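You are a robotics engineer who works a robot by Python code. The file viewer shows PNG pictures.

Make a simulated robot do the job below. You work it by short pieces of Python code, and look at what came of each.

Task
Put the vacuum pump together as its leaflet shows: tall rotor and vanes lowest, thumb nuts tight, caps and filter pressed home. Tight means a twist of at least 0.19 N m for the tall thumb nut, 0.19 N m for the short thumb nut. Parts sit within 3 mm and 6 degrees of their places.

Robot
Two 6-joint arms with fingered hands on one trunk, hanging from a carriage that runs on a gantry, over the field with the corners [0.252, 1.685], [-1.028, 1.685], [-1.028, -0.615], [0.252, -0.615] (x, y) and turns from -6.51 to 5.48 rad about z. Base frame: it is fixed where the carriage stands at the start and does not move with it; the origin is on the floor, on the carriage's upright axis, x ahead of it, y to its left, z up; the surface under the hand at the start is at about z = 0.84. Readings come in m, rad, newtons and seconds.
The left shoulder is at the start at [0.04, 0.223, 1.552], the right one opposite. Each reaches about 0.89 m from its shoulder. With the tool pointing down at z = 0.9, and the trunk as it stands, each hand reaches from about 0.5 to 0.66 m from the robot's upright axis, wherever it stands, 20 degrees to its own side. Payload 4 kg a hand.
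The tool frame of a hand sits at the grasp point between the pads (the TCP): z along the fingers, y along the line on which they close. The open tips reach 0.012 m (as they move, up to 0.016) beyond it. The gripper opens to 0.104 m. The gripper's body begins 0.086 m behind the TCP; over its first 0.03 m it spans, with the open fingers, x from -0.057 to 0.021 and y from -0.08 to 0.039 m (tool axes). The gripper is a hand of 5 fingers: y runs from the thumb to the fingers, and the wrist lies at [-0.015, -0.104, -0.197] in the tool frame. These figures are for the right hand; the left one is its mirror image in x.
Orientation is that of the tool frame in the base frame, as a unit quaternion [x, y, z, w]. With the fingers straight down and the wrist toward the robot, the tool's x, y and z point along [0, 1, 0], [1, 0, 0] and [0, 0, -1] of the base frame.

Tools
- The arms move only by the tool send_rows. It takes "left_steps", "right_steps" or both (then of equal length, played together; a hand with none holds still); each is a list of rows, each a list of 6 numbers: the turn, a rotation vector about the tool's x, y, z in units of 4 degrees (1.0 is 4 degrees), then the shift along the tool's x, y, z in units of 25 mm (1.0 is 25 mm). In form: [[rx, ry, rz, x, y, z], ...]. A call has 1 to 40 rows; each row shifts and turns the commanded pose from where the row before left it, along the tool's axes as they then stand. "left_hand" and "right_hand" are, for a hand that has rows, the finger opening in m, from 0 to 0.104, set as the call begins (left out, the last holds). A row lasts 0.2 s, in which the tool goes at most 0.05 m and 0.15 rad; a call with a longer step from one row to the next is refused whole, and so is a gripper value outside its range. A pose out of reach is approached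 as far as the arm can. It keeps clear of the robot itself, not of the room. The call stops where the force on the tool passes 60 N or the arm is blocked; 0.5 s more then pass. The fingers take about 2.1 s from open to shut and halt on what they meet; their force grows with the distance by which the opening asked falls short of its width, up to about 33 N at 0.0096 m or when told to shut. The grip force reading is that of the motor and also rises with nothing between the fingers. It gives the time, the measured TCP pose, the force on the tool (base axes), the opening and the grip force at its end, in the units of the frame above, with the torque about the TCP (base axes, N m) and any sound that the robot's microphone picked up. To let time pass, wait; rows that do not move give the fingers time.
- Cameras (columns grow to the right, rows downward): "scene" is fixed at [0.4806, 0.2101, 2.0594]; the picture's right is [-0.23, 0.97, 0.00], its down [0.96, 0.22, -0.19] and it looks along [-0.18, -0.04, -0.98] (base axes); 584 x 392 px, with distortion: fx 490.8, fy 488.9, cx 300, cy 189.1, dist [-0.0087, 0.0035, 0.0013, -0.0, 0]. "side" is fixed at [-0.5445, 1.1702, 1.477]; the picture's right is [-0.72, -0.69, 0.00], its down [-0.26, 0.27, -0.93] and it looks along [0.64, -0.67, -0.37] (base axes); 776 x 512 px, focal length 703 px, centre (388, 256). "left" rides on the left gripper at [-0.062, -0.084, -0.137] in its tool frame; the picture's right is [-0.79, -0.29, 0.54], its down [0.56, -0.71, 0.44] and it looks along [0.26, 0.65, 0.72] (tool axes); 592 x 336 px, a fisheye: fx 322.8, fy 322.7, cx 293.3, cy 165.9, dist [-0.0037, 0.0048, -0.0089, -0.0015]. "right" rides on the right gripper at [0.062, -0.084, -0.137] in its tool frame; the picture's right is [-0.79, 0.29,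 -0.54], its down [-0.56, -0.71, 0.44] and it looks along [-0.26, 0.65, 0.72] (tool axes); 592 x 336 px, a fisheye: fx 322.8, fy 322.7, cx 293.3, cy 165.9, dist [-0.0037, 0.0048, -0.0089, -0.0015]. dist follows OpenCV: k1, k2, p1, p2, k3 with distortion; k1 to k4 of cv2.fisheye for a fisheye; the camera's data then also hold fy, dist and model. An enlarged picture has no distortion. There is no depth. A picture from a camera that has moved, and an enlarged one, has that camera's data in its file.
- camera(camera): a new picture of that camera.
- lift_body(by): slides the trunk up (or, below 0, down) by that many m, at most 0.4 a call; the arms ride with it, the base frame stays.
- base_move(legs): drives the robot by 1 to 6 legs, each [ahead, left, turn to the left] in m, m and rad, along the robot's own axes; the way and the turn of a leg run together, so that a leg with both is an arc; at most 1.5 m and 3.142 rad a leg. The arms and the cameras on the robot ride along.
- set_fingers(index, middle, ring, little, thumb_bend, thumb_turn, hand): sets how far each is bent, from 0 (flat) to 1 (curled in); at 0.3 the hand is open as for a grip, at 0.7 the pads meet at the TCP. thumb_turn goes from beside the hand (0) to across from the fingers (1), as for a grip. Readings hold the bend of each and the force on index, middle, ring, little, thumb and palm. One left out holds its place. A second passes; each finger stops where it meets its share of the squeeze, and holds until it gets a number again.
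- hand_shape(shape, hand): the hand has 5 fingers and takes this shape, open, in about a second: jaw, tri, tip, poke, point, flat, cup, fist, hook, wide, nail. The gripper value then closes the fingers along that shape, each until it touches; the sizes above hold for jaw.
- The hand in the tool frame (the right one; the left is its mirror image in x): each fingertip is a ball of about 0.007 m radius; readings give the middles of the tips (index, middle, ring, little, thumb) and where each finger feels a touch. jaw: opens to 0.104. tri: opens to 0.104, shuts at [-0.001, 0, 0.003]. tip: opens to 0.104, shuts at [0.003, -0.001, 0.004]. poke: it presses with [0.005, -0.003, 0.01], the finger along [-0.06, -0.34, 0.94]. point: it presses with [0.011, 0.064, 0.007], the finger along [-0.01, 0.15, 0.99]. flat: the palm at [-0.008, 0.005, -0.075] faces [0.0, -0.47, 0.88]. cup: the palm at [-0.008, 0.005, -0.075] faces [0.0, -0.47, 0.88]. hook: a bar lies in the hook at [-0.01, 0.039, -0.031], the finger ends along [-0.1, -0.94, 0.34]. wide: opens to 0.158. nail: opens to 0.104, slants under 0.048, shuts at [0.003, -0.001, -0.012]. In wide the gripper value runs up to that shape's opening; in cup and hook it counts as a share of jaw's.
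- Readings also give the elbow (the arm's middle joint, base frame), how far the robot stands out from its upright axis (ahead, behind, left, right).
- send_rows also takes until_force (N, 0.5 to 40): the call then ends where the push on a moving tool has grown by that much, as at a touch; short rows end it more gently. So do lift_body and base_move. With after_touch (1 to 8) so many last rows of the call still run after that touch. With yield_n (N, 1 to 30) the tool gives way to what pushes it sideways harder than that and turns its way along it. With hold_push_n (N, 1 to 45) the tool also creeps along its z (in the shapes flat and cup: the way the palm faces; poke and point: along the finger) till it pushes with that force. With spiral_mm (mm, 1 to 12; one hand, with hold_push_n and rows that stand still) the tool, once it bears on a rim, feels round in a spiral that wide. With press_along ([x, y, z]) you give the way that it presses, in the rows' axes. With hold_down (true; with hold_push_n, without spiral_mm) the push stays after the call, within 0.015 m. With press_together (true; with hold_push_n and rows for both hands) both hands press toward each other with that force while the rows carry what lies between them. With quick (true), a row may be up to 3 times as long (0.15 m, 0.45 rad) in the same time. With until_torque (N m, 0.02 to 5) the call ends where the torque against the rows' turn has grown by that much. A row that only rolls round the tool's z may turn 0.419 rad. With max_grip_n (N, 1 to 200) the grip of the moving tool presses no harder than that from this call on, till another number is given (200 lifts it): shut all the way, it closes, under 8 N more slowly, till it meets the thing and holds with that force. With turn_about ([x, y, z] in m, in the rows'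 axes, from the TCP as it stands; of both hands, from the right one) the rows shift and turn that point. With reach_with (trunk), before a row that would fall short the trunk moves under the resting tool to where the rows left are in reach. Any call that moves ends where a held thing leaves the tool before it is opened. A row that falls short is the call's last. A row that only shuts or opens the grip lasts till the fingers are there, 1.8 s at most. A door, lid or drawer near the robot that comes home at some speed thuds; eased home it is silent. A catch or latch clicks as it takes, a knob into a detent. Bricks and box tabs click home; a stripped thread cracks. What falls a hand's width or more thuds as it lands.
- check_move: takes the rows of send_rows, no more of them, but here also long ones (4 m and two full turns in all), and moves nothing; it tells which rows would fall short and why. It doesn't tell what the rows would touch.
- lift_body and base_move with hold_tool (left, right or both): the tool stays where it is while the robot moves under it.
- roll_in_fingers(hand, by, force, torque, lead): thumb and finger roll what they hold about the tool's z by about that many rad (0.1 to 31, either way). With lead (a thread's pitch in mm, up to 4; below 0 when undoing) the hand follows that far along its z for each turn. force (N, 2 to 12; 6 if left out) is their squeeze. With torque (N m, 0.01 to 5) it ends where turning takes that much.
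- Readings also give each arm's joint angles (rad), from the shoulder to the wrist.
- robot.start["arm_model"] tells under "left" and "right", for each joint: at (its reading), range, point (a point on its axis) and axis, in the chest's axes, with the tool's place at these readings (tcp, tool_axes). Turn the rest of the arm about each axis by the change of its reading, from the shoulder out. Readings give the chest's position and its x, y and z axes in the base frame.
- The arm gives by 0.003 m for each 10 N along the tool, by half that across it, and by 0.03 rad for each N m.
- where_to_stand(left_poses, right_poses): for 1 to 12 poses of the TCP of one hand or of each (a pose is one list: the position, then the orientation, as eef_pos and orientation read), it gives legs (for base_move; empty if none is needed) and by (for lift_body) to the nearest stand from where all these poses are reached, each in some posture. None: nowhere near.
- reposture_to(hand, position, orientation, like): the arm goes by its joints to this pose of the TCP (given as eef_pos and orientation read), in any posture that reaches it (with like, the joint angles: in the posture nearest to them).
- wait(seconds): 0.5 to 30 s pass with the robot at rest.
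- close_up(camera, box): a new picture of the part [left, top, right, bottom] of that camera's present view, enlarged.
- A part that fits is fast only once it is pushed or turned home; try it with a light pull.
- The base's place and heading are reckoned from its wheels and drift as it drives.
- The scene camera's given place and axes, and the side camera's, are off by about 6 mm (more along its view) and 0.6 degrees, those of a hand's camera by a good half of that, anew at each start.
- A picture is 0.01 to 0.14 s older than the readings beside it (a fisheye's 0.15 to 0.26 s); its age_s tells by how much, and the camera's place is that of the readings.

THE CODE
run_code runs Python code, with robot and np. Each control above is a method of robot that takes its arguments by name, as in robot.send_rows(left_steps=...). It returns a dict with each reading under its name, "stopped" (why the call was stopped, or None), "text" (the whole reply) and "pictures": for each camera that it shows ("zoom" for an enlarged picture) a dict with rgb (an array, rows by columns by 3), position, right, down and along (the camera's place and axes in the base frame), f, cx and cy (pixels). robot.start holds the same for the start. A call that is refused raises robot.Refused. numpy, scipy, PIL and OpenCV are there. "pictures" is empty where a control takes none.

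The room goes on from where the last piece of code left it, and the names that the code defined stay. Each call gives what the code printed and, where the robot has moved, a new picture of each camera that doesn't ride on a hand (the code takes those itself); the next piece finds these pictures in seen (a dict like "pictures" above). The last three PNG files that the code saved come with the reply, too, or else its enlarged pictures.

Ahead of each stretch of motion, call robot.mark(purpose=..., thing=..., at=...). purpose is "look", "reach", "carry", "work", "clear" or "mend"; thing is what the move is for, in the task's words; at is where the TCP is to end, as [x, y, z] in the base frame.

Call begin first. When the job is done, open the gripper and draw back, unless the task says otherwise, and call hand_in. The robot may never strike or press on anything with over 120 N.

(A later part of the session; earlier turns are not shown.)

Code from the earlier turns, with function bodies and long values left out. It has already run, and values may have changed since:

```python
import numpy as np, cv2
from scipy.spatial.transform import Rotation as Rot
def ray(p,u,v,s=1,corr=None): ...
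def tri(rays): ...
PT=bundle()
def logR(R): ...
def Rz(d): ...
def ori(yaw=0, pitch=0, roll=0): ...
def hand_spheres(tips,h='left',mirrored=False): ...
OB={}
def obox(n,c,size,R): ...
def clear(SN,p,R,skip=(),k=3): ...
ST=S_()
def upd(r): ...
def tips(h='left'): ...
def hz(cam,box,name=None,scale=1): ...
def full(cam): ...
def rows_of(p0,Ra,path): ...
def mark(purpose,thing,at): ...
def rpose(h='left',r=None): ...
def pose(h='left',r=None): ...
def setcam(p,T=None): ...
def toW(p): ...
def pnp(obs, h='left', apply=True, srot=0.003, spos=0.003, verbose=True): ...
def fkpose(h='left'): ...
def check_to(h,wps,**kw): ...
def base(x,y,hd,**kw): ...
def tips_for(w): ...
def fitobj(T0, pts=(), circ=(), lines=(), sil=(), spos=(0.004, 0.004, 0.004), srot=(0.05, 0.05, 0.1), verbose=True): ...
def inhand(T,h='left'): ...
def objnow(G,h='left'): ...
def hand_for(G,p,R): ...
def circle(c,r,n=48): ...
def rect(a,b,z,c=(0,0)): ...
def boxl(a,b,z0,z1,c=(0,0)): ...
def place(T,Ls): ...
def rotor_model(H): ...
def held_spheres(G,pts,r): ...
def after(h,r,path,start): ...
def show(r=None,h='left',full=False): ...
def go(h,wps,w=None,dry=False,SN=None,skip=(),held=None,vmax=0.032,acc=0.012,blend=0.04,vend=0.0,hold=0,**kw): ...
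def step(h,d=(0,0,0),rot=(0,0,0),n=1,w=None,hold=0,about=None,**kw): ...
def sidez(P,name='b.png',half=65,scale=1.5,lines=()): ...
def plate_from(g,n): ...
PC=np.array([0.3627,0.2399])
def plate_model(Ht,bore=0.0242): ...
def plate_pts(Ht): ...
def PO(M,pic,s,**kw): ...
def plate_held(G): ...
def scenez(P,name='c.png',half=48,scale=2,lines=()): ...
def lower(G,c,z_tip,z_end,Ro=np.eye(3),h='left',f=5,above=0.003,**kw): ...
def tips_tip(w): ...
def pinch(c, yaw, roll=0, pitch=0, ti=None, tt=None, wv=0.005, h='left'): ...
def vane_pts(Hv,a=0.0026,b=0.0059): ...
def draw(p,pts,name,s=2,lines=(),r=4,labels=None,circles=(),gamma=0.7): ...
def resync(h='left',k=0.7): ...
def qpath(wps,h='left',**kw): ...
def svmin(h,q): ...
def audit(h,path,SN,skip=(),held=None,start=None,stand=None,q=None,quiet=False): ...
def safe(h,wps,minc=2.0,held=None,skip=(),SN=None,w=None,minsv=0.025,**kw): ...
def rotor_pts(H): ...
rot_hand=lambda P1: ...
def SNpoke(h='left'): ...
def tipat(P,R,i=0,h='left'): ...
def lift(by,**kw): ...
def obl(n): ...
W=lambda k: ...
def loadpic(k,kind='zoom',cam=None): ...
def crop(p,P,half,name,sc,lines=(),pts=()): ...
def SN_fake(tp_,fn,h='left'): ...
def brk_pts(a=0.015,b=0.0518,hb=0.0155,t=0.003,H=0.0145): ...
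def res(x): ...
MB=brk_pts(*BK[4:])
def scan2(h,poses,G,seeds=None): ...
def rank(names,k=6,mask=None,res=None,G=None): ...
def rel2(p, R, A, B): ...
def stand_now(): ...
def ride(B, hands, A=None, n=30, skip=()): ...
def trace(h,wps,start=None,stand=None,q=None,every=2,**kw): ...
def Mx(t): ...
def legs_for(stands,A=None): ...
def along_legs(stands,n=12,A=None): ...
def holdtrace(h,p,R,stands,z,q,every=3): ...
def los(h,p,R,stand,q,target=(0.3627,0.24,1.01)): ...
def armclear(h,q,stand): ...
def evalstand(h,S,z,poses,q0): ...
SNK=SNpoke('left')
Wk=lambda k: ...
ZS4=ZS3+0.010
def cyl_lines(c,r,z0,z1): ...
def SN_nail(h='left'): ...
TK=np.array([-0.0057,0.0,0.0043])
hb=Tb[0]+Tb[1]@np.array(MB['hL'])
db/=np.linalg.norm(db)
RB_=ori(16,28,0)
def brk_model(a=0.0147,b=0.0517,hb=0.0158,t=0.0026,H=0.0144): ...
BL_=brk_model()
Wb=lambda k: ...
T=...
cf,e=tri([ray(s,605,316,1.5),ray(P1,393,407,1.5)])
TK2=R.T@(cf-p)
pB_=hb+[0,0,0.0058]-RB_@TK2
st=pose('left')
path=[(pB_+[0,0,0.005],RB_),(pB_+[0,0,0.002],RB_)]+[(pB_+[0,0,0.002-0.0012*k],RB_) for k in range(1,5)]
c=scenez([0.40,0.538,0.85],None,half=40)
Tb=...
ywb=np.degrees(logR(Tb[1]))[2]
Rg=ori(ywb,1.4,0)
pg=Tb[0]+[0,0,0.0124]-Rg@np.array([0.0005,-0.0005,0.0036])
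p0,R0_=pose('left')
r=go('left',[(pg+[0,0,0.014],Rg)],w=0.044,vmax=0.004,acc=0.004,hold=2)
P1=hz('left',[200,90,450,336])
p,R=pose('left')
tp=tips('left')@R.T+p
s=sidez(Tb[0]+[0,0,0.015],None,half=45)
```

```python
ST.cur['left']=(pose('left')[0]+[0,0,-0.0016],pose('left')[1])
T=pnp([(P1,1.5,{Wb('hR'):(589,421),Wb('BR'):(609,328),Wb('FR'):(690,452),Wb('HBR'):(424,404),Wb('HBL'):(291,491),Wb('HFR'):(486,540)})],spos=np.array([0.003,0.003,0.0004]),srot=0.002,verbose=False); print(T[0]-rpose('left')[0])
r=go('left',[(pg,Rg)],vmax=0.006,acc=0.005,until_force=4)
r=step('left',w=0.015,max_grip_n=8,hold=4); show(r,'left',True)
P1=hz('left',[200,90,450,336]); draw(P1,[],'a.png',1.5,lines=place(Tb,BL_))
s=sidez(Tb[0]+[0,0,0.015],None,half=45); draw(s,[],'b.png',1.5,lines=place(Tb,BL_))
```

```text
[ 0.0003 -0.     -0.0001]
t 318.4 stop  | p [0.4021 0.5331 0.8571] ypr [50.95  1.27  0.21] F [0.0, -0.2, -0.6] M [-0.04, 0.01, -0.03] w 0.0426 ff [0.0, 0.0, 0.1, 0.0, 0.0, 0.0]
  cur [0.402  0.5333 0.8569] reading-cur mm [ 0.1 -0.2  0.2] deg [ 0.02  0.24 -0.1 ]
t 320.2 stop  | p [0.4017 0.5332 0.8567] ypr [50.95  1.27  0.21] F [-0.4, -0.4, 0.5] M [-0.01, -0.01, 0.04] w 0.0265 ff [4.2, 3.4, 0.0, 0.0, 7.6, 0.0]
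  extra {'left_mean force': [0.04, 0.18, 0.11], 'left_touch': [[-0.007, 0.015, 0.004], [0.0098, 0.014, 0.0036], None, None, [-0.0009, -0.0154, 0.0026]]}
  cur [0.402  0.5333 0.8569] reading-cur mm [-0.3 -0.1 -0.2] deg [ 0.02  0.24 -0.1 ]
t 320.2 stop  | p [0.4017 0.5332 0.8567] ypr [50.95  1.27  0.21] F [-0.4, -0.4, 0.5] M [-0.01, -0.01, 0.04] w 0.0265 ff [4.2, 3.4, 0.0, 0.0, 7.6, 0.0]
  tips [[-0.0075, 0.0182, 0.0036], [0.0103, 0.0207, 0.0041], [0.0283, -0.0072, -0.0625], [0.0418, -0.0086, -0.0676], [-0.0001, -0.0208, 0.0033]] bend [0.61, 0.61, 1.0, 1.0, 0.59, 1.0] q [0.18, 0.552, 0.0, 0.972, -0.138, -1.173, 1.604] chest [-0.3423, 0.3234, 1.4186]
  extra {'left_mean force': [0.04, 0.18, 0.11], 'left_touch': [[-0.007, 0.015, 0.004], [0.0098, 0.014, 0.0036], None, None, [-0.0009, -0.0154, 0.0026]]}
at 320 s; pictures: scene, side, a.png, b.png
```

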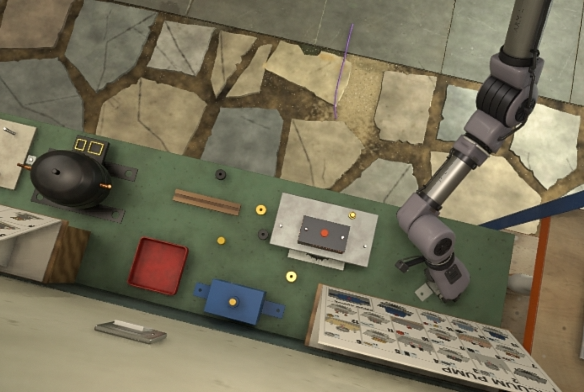

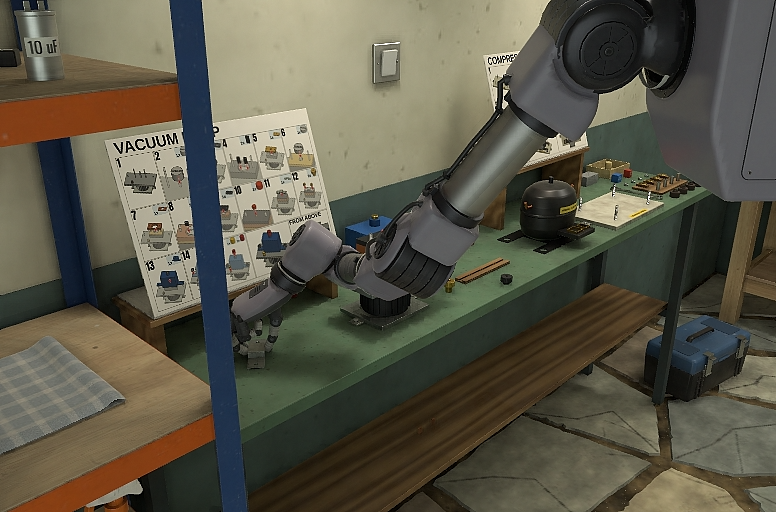

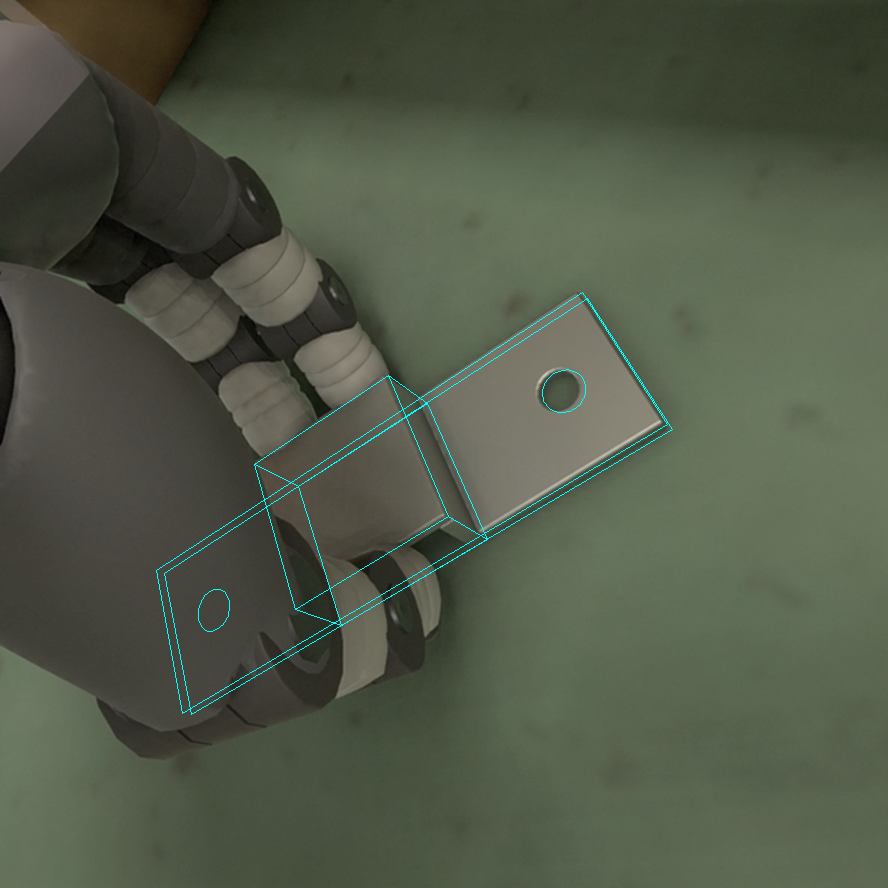

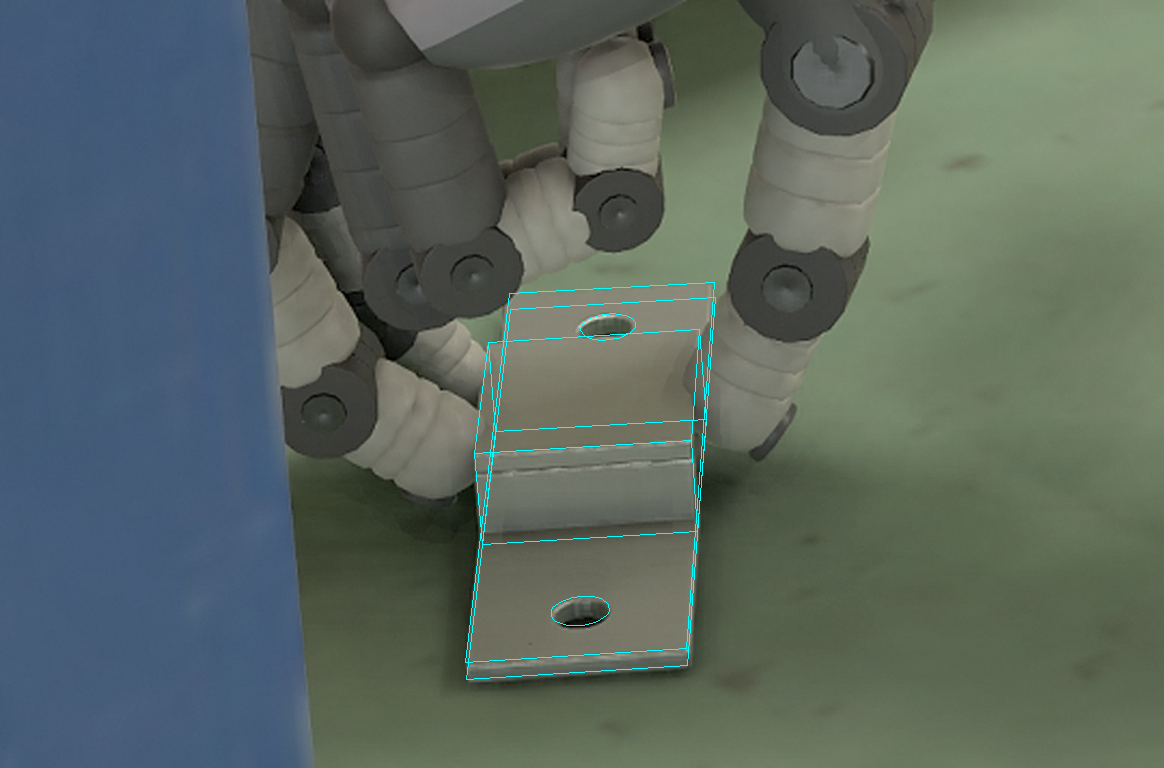

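```python
G=inhand(Tb); OB.pop('brk'); OB.pop('brkhat')
held=held_spheres(G,[(x,y,0.003) for x in(-0.012,0.012) for y in np.linspace(-0.049,0.049,9)],0.003)
p0,R0_=pose('left'); pa,Ra=hand_for(G,[*PC,1.018+0.005],np.eye(3))
Rm=Rot.from_rotvec(0.65*logR(Ra@R0_.T)).as_matrix()@R0_
wps=[(p0+[-0.003,0,0.035],R0_),([0.375,0.44,1.0],Rm),(pa+[0,0.075,0.018],Ra),(pa+[0,0,0.014],Ra),(pa,Ra)]
mark('carry','bracket',pa)
r=safe('left',wps,held=held,vmax=0.026,acc=0.005,blend=[0.03,0.05,0.04,0.012],hold=2,minc=1)
L=place(objnow(G),BL_)
s=sidez([*PC,1.02],None,half=40); draw(s,[],'b.png',1.5,lines=L)
c=scenez([*PC,1.02],None,half=40); draw(c,[],'c.png',2,lines=L)
P1=hz('left',[225,130,431,336]); draw(P1,[PT['tallR']],'a.png',1.5,lines=L)
```

```text
rows 24 ik err 0.0000 margin 0.40 dq 0.08 sv 0.088@0 clear [(1.5, 'table', 'held', 0), (9.3, 'studL', 'held', 23), (9.4, 'studR', 'held', 23), (10.8, 'vcap', 'held', 23)] arm (91.2, 'rack', 'arm')
t 325.7 stop  | p [0.3638 0.2409 1.0398] ypr [-0.    1.38  0.08] F [-0.1, -0.5, -0.2] M [0.02, 0.02, 0.01] w 0.0265 ff [4.4, 3.3, 0.1, 0.0, 7.7, 0.0]
  extra {'left_mean force': [-0.28, 0.22, -0.82], 'left_touch': [[-0.0067, 0.0151, 0.0041], [0.0105, 0.0137, 0.0033], None, None, [-0.0001, -0.0163, 0.0033]]}
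  cur [0.3631 0.2394 1.039 ] reading-cur mm [0.7 1.5 0.8] deg [0.08 0.04 0.  ]
at 326 s; pictures: scene, side, b.png, c.png, a.png
```

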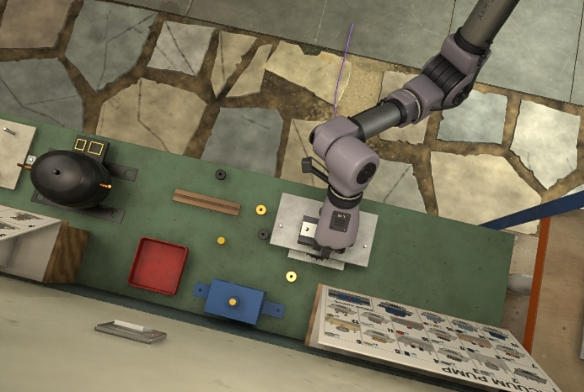

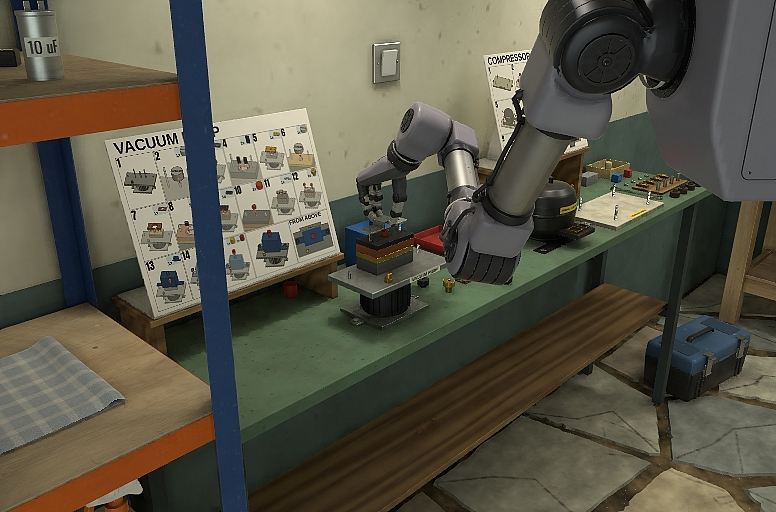

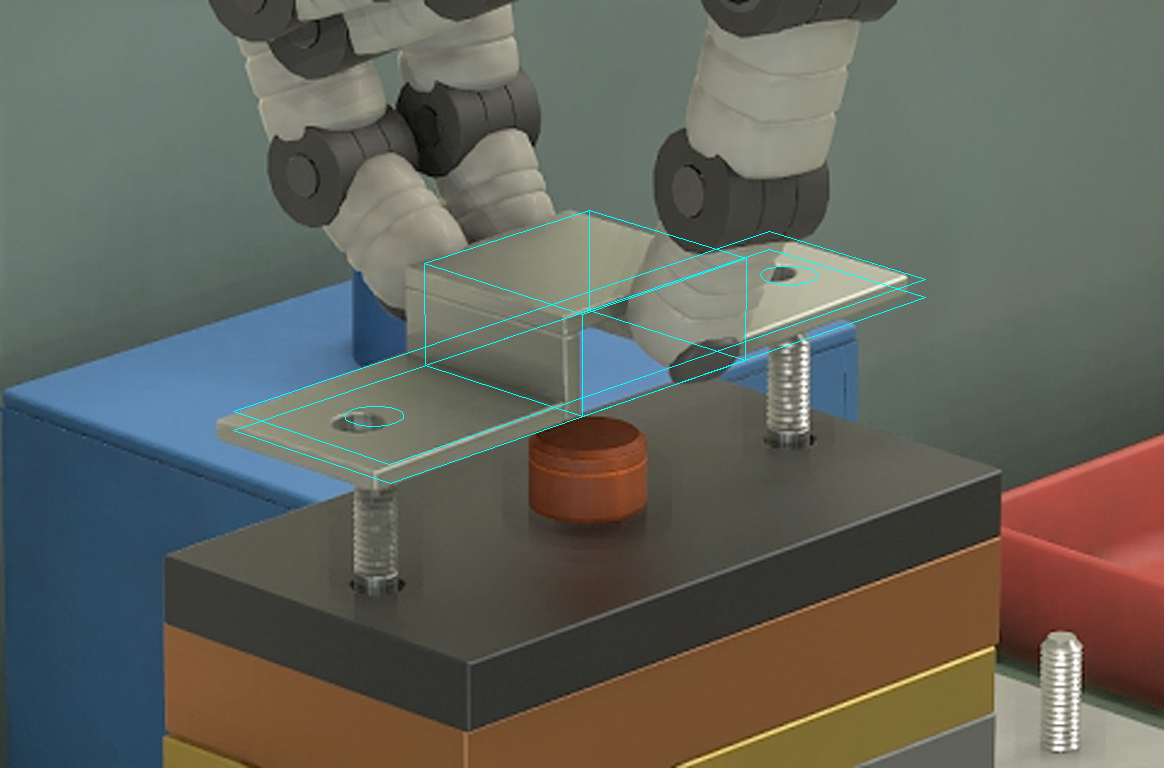

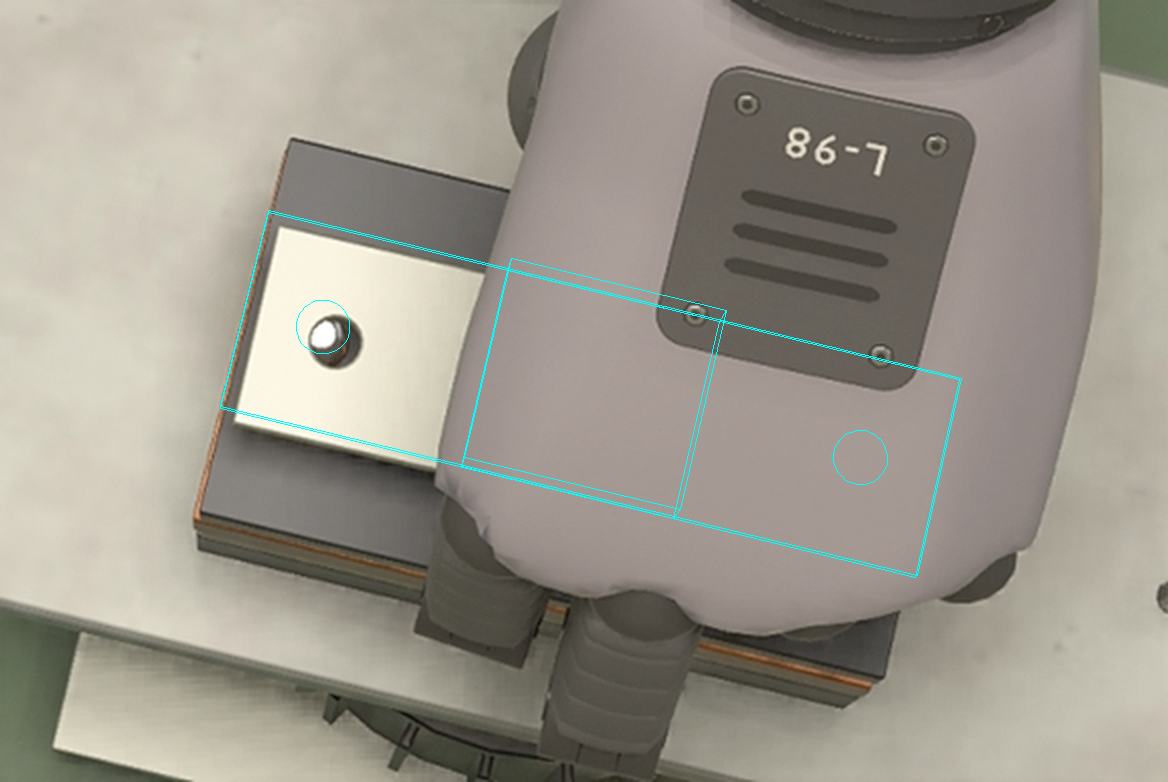

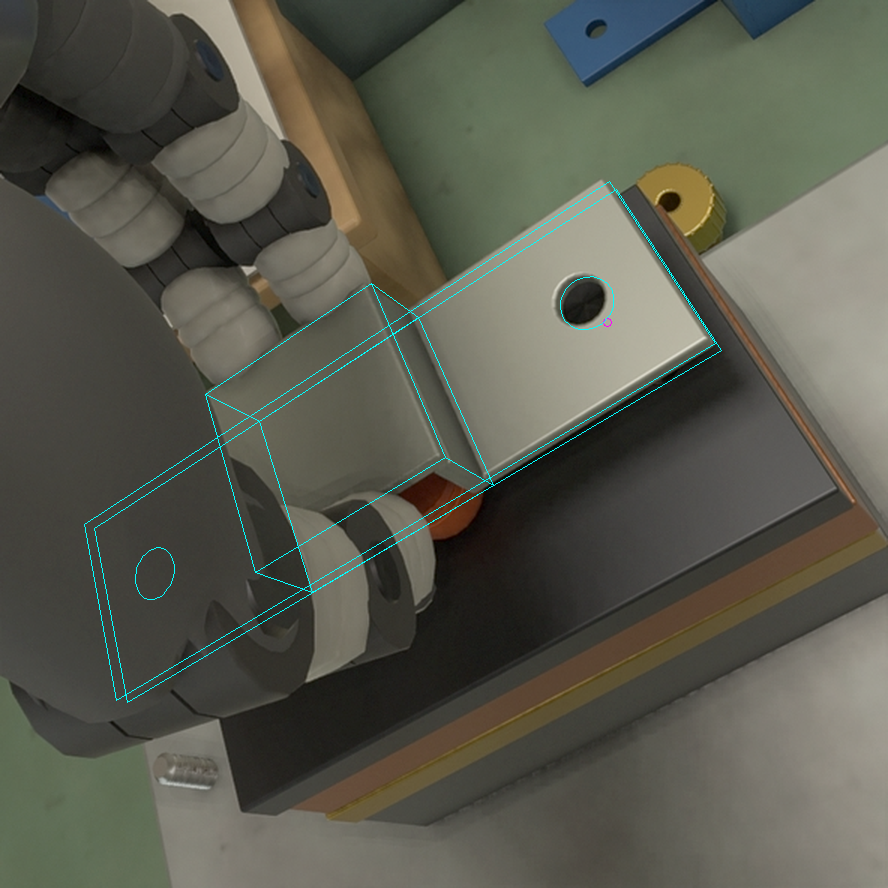

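```python
To=fitobj(objnow(G),pts=PO(MB,s,1.5,BL=(217,421),FL=(375,473),FLb=(375,491),hL=(358,421),FR=(907,277),hR=(771,273),HBL=(406,266),HFL=(566,319),HBR=(570,210))+PO(MB,c,2,FR=(280,227),BR=(235,421),hR=(335,341)),spos=(0.003,0.003,0.003),srot=(0.02,0.02,0.02))
G=inhand(To)
mark('carry','bracket',hand_for(G,[*PC,ZS4],np.eye(3))[0])
pa,Ra=hand_for(G,[*PC,1.0197],np.eye(3)); pb,_=hand_for(G,[*PC,ZS4-0.003],np.eye(3))
st=pose('left'); path=[(0.5*(st[0]+pa)+0.35*np.r_[(pa-st[0])[:2],0],Ra),(pa,Ra)]+[(pa+(pb-pa)*t,Ra) for t in np.linspace(0,1,12)[1:]]
r=upd(robot.send_rows(left_steps=rows_of(*st,path),until_force=3)); after('left',r,path,st); print(objnow(G)[0])
s=sidez([*PC,1.01],None,half=40); draw(s,[],'b.png',1.5)
P1=hz('left',[225,130,431,336]); draw(P1,[],'a.png',1.5)
```

```text
fit p [0.3639 0.2421 1.023 ] rot deg [-0.71 -0.36  0.59] sd [0.11 0.11 0.09] [0.11 0.31 0.11] res [0.3 0.1 0.1 0.2 0.1 0.2 0.2 0.1 0.1 0.4 0.2 0.1]
t 328.9 stop stopped in row 13 (left hand): the force on the tool changed by as much as was asked; the commanded pose now lies on the row's line, as far along as t | p [0.3644 0.2371 1.0177] ypr [-0.33  0.97  0.49] F [3.2, 0.5, -2.2] M [-0.01, -0.02, -0.02] w 0.025 ff [4.7, 3.8, 0.1, 0.1, 5.5, 0.1]
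  extra {'left_touch': [[-0.0072, 0.0147, 0.0028], [0.01, 0.014, 0.0016], None, None, [-0.0005, -0.0148, -0.0026]]}
  cur [0.362  0.237  1.0177] reading-cur mm [2.4 0.1 0. ] deg [-0.21  0.08  0.27]
[0.3627 0.2399 1.0017]
at 329 s; pictures: scene, side, b.png, a.png
```

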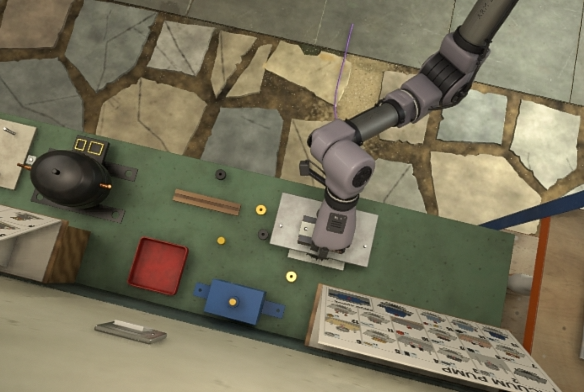

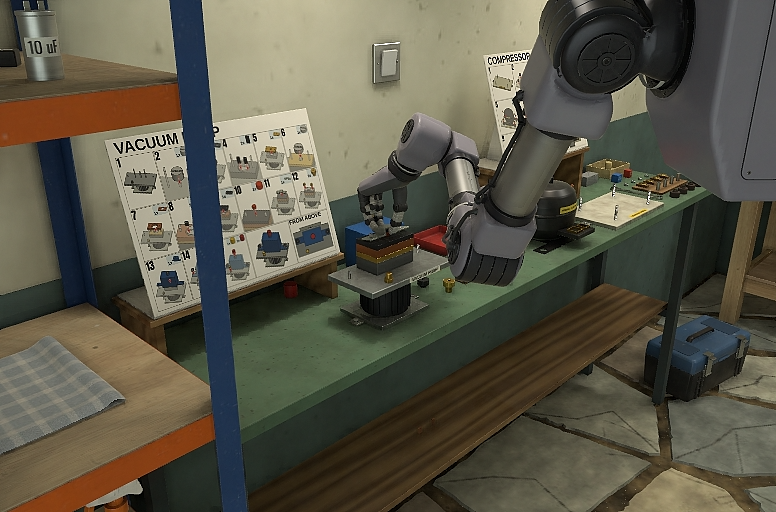

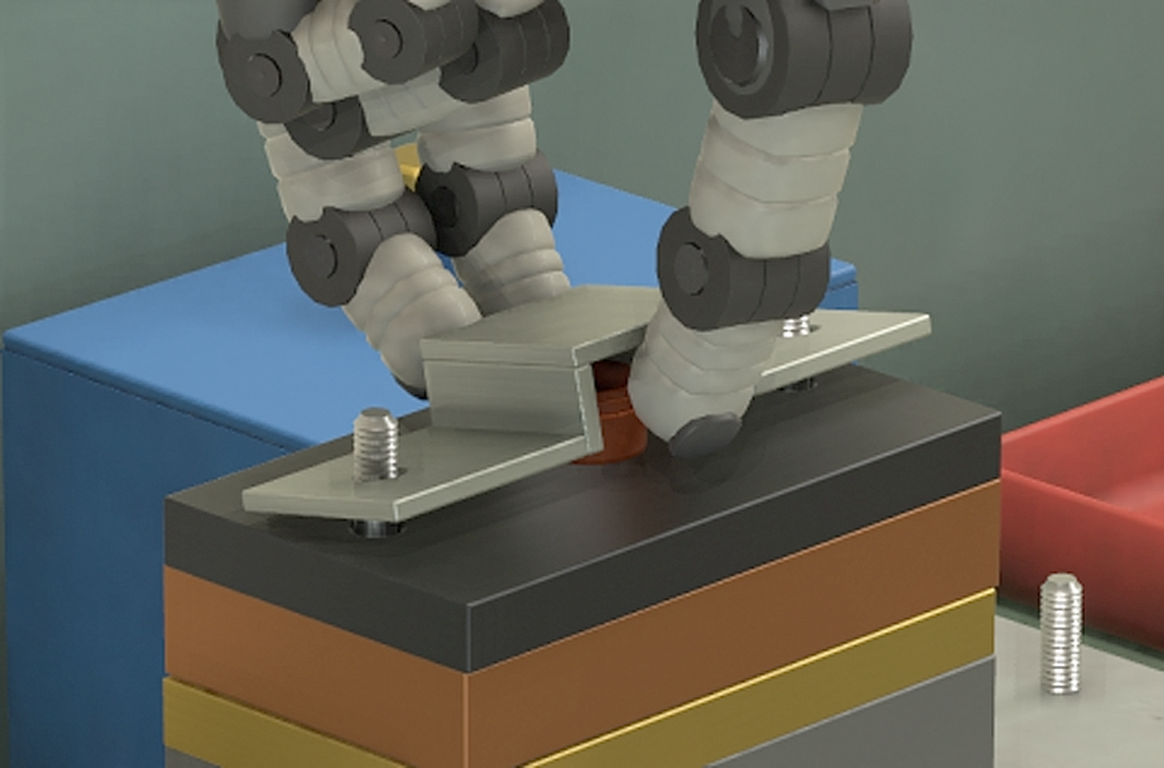

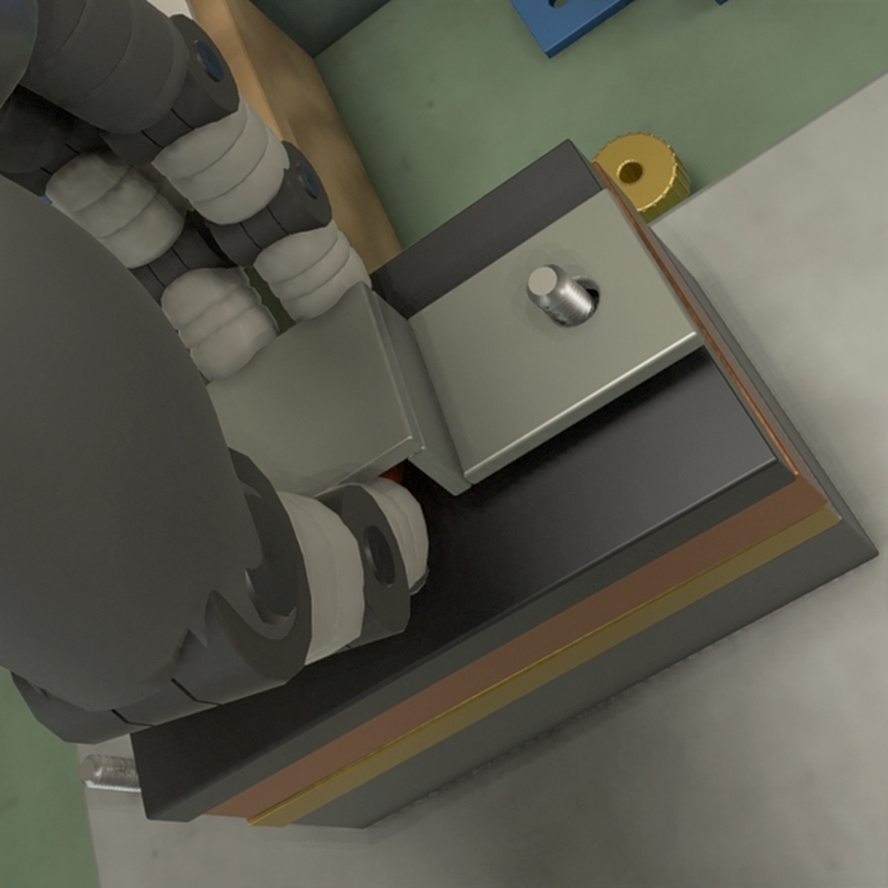

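```python
mark('clear','bracket',pose('left')[0])
r=step('left',d=(0,0,0.0003),w=0.046,max_grip_n=200,hold=2)
s=sidez([*PC,1.01],None,half=40); draw(s,[],'b.png',1.5,lines=place((np.r_[PC,ZS4],np.eye(3)),BL_))
P1=hz('left',[225,130,431,336]); draw(P1,[],'a.png',1.5)
```

```text
t 330.6 stop  | p [0.3633 0.2381 1.0195] ypr [-0.33  0.89  0.41] F [0.0, -0.2, -0.4] M [-0.01, 0.0, 0.0] w 0.0458 ff [0.1, 0.0, 0.0, 0.0, 0.1, 0.0]
  extra {'left_mean force': [-0.06, 0.23, -0.46]}
  cur [0.362 0.237 1.018] reading-cur mm [1.3 1.1 1.5] deg [-0.29  0.16  0.27]
at 331 s; pictures: scene, side, b.png, a.png
```

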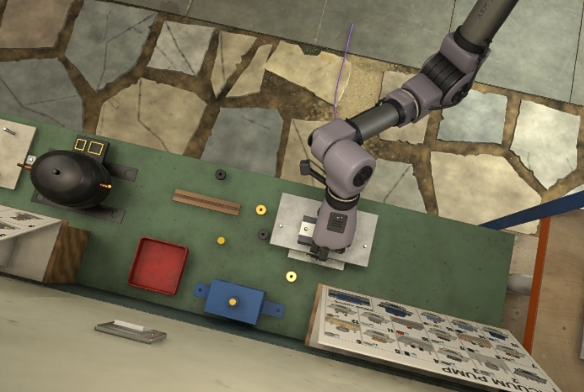

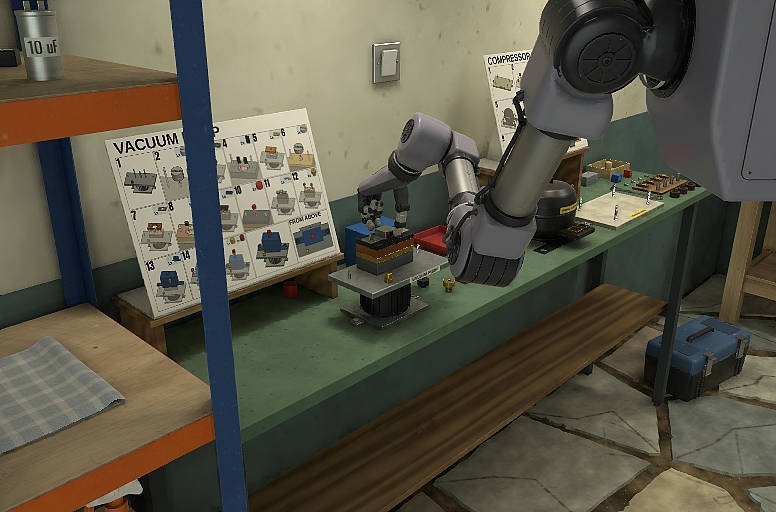

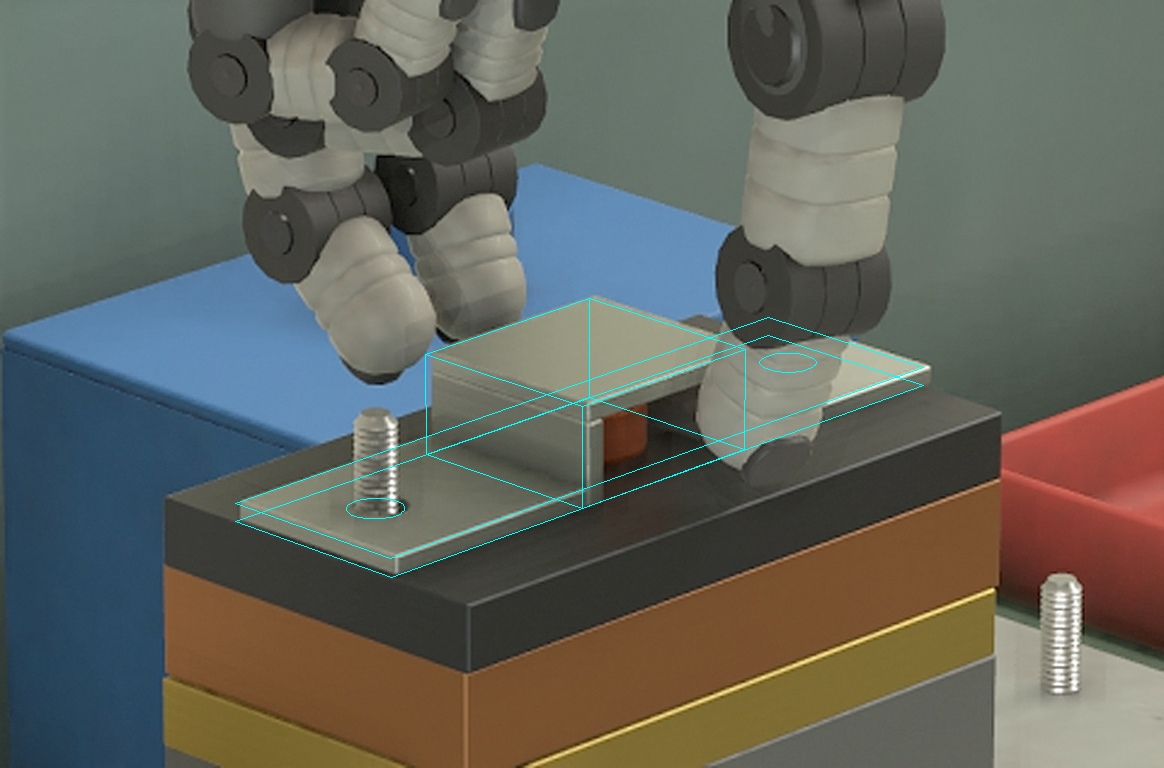

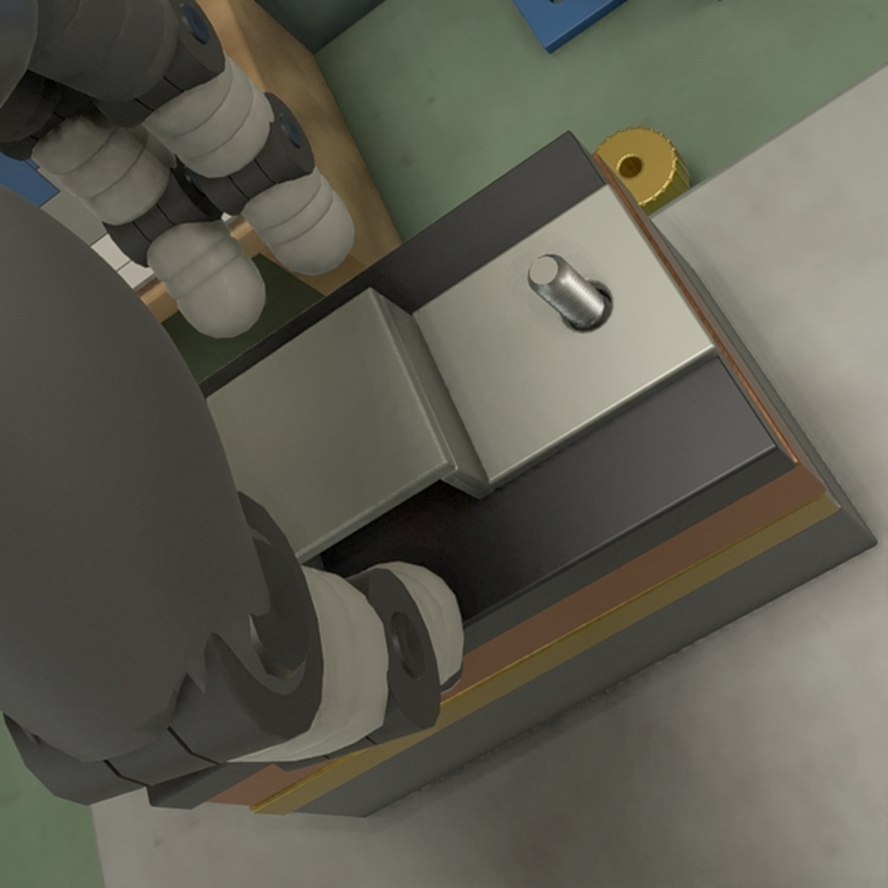

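```python
ZS5=ZS4+0.0027
obox('brk',[*PC,ZS4+0.0013],[0.0294,0.1034,0.0026],np.eye(3)); obox('brkhat',[*PC,ZS4+0.0072],[0.0294,0.0316,0.0144],np.eye(3)); OB.pop('vcap'); OB.pop('shaft')
c=scenez([0.53,0.09,0.90],None,half=60); draw(c,[PT[n] for n in('bLB','bLF','bRB','bRF','bhL','bhR','bnip','nutT2')],'c.png',2)
c2=scenez([0.36,0.06,0.86],None,half=48); draw(c2,[PT[n] for n in('nutT1','nutS2','ycap')],'a.png',2)
def tips_tipR(w): t=tips_tip(w).copy(); return t
SNR=hand_spheres(tips_tip(0.036),'right'); SNRc=hand_spheres(tips_tip(0.022),'right')
print(np.round(SNR[0][[SNR[1].index(n) for n in('iT','tT')]],4))
def grasp_tip(c,yaw,h='right',pitch=0,roll=0):
    R=ori(yaw,pitch,roll); m=np.array([0.0033 if h=='right' else -0.0033,-0.0005,0.0035]); return np.array(c)-R@m,R
for n,z in (('nutT1',0.860),('nutT2',0.860),('nutS2',0.852)):
    for yw in ((-20,0,20,40) if n!='nutT2' else (50,60,70,80,90,100,110)):
        p,R=grasp_tip([*PT[n][:2],z],yw); print(n,yw,clear(SNR,p,R,skip=[n,'table'],k=2),min(clear(SNR,p+[0,0,dz],R,skip=[n,'table'],k=1)[0] for dz in np.arange(0,0.12,0.01)))
```

```text
[[ 0.0078  0.0247  0.0037  0.0072]
 [-0.0001 -0.0259  0.0025  0.008 ]]
nutT1 -20 [(17.0, 'nutS2', 'i2'), (19.6, 'plate', 't0')] (17.0, 'nutS2', 'i2')
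nutT1 0 [(11.2, 'nutS2', 'i2'), (26.6, 'plate', 'i0')] (11.2, 'nutS2', 'i2')
nutT1 20 [(11.4, 'nutS2', 'i2'), (16.8, 'plate', 'i0')] (11.4, 'nutS2', 'i2')
nutT1 40 [(8.6, 'plate', 'i0'), (17.5, 'nutS2', 'i2')] (5.6, 'plate', 'i1')
nutT2 50 [(8.8, 'brk', 'cam'), (9.4, 'stack', 'cam')] (8.8, 'brk', 'cam')
nutT2 60 [(15.3, 'blue', 'lT'), (21.6, 'shelf', 'i0')] (15.3, 'blue', 'lT')
nutT2 70 [(19.8, 'blue', 'lT'), (20.3, 'shelf', 'i0')] (15.2, 'shelf', 'i1')
nutT2 80 [(20.1, 'shelf', 'i0'), (22.9, 'blue', 'palm')] (14.5, 'shelf', 'i1')
nutT2 90 [(19.9, 'shelf', 'm0'), (24.4, 'blue', 'palm')] (15.8, 'shelf', 'i1')
nutT2 100 [(17.4, 'shelf', 'r0'), (24.6, 'motor', 'i1')] (17.4, 'shelf', 'r0')
nutT2 110 [(13.5, 'shelf', 'l0'), (18.7, 'motor', 'i1')] (13.5, 'shelf', 'l0')
nutS2 -20 [(-3.9, 'stack', 'cam'), (-0.4, 'plate', 't0')] (-3.9, 'stack', 'cam')
nutS2 0 [(8.5, 'plate', 'palm'), (13.2, 'nutT1', 't2')] (8.5, 'plate', 'palm')
nutS2 20 [(-1.8, 'plate', 'i0'), (12.4, 'nutT1', 't2')] (-1.8, 'plate', 'i0')
nutS2 40 [(-9.4, 'plate', 'i0'), (16.5, 'nutT1', 't2')] (-11.5, 'plate', 'i0')
at 331 s; pictures: c.png, a.png
```

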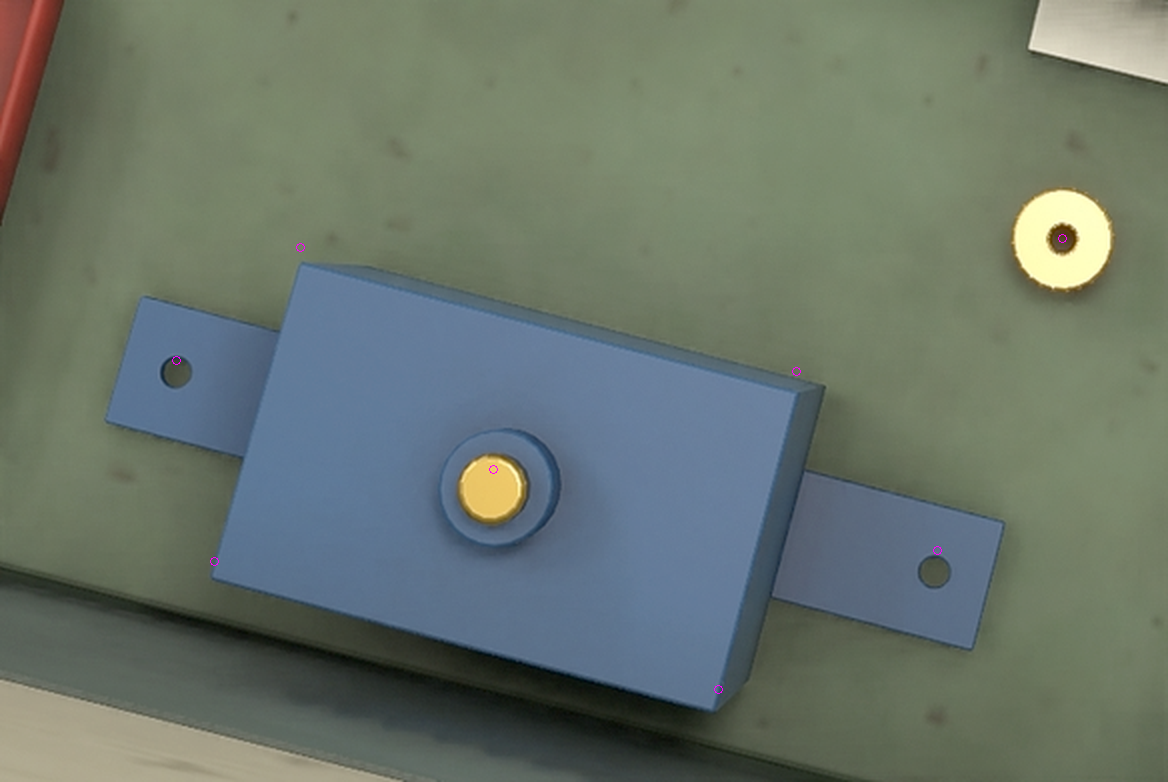

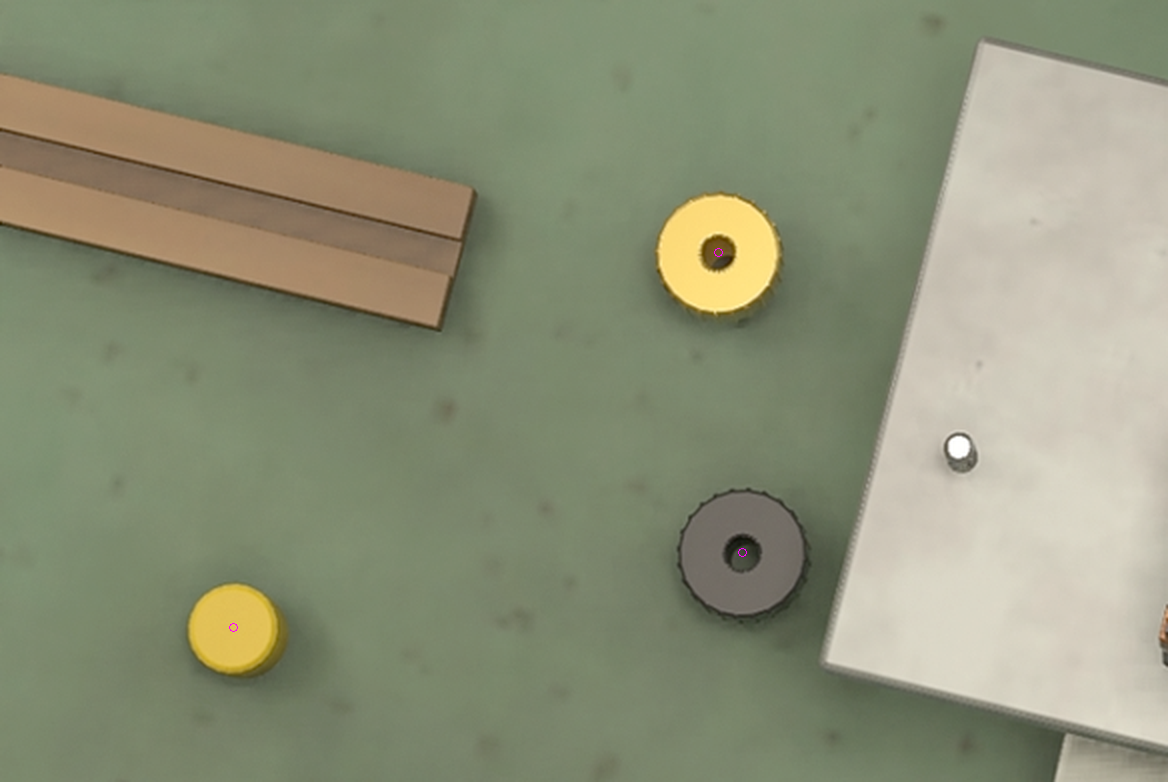

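```python
print(pose('left'), rpose('right'))
print(stand_now())
print({k:v for k,v in OB.items()})
```

```text
(array([0.362, 0.237, 1.018]), array([[ 0.0103,  0.9998,  0.0184],
       [ 0.9999, -0.0105,  0.012 ],
       [ 0.0122,  0.0183, -0.9998]])) (array([-0.3546, -0.096 ,  0.9848]), array([[ 0.694 ,  0.72  ,  0.0008],
       [ 0.72  , -0.694 , -0.0018],
       [-0.0008,  0.0018, -1.    ]]))
(np.float64(-0.3422), np.float64(0.3234), np.float64(-43.95056599481985))
{'table': ('b', array([ 0.4193, -0.244 ,  0.8203]), array([0.1857, 0.956 , 0.0202]), array([[1., 0., 0.],
       [0., 1., 0.],
       [0., 0., 1.]])), 'wall': ('b', array([0.6525, 0.    , 1.    ]), array([0.0475, 2.    , 1.    ]), array([[1., 0., 0.],
       [0., 1., 0.],
       [0., 0., 1.]])), 'plate': ('b', array([0.3449, 0.2402, 0.9335]), array([0.0611, 0.114 , 0.006 ]), array([[1., 0., 0.],
       [0., 1., 0.],
       [0., 0., 1.]])), 'motor': ('c', array([0.3658, 0.24  , 0.8853]), 0.053, 0.04475000000000001), 'foot': ('b', array([0.366 , 0.24  , 0.8438]), array([0.061 , 0.06  , 0.0032]), array([[1., 0., 0.],
       [0., 1., 0.],
       [0., 0., 1.]])), 'studL': ('c', array([0.3627, 0.2798, 0.9788]), 0.003, 0.03925000000000001), 'studR': ('c', array([0.3627, 0.1999, 0.9788]), 0.003, 0.03925000000000001), 'sstudL': ('c', array([0.3625, 0.338 , 0.9483]), 0.003, 0.00874999999999998), 'sstudR': ('c', array([0.3628, 0.1421, 0.9483]), 0.003, 0.00874999999999998), 'inlet': ('c', array([0.2997, 0.295 , 0.9487]), 0.0095, 0.00924999999999998), 'blue': ('b', array([0.5475, 0.08  , 0.8888]), array([0.0364, 0.0595, 0.0483]), array([[1., 0., 0.],
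       [0., 1., 0.],
       [0., 0., 1.]])), 'bnip': ('c', array([0.5475, 0.08  , 0.9493]), 0.013, 0.012249999999999983), 'shelf': ('b', array([0.5357, 0.475 , 0.9344]), array([0.0692, 0.219 , 0.0059]), array([[1., 0., 0.],
       [0., 1., 0.],
       [0., 0., 1.]])), 'legR': ('b', array([0.5407, 0.2755, 0.8853]), array([0.0643, 0.0075, 0.0448]), array([[1., 0., 0.],
       [0., 1., 0.],
       [0., 0., 1.]])), 'legL': ('b', array([0.5407, 0.6745, 0.8853]), array([0.0643, 0.0075, 0.0448]), array([[1., 0., 0.],
       [0., 1., 0.],
       [0., 0., 1.]])), 'leaflet': ('b', array([0.5164, 0.475 , 1.0871]), array([0.003 , 0.21  , 0.1499]), array([[ 0.9542,  0.    ,  0.299 ],
       [ 0.    ,  1.    ,  0.    ],
       [-0.299 ,  0.    ,  0.9542]])), 'rack': ('b', array([0.365, 1.115, 1.   ]), array([0.255, 0.385, 1.   ]), array([[1., 0., 0.],
       [0., 1., 0.],
       [0., 0., 1.]])), 'tray': ('b', array([ 0.5293, -0.1276,  0.8533]), array([0.0707, 0.0608, 0.0127]), array([[1., 0., 0.],
       [0., 1., 0.],
       [0., 0., 1.]])), 'shelf2': ('b', array([ 0.5325, -0.625 ,  1.0453]), array([0.0675, 0.275 , 0.2047]), array([[1., 0., 0.],
       [0., 1., 0.],
       [0., 0., 1.]])), 'nutS1': ('c', array([ 0.2619, -0.0437,  0.849 ]), 0.0133, np.float64(0.00850970248360916)), 'nutS2': ('c', array([0.3836, 0.0985, 0.849 ]), 0.0133, np.float64(0.008549671126801939)), 'nutT1': ('c', array([0.3265, 0.0795, 0.8532]), 0.0126, np.float64(0.012675691325608474)), 'nutT2': ('c', array([0.4665, 0.1905, 0.8533]), 0.0126, np.float64(0.012808728201765374)), 'ycap': ('c', array([0.4225, 0.0024, 0.848 ]), 0.0093, np.float64(0.007477413857961357)), 'vrack': ('b', array([ 0.3378, -0.06  ,  0.8438]), array([0.0146, 0.085 , 0.0032]), array([[1., 0., 0.],
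       [0., 1., 0.],
       [0., 0., 1.]])), 'filter': ('c', array([0.555 , 0.333 , 0.8542]), 0.014, 0.013749999999999984), 'stack': ('b', array([0.3629, 0.2399, 0.9707]), array([0.0287, 0.0519, 0.0312]), array([[1., 0., 0.],
       [0., 1., 0.],
       [0., 0., 1.]])), 'pipe': ('c', array([ 0.3675, -0.2627,  0.9288]), 0.008, np.float64(0.028844843350718796)), 'pin': ('c', array([ 0.3675, -0.375 ,  0.9753]), 0.008, np.float64(0.02534193394915496)), 'compr0': ('c', array([ 0.3675, -0.4   ,  0.9017]), 0.068, np.float64(0.06115937277117833)), 'comprT0': ('c', array([ 0.3675, -0.4   ,  0.9117]), 0.052, np.float64(0.07115937277117834)), 'compr1': ('c', array([ 0.3675, -0.35  ,  0.9017]), 0.068, np.float64(0.06115937277117833)), 'comprT1': ('c', array([ 0.3675, -0.35  ,  0.9117]), 0.052, np.float64(0.07115937277117834)), 'brk': ('b', array([0.3627, 0.2399, 1.0031]), array([0.0147, 0.0517, 0.0013]), array([[1., 0., 0.],
       [0., 1., 0.],
       [0., 0., 1.]])), 'brkhat': ('b', array([0.3627, 0.2399, 1.009 ]), array([0.0147, 0.0158, 0.0072]), array([[1., 0., 0.],
       [0., 1., 0.],
       [0., 0., 1.]]))}
at 331 s; pictures: none, as the robot has not moved
```

```python
from PIL import Image
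s_=robot.camera(camera='scene')['pictures']['scene']; d_=robot.camera(camera='side')['pictures']['side']
Image.fromarray(s_['rgb']).resize((1168,784),Image.LANCZOS).save('a.png')
Image.fromarray(d_['rgb']).resize((1164,768),Image.LANCZOS).save('b.png')
```

```text
at 331 s; pictures: a.png, b.png
```

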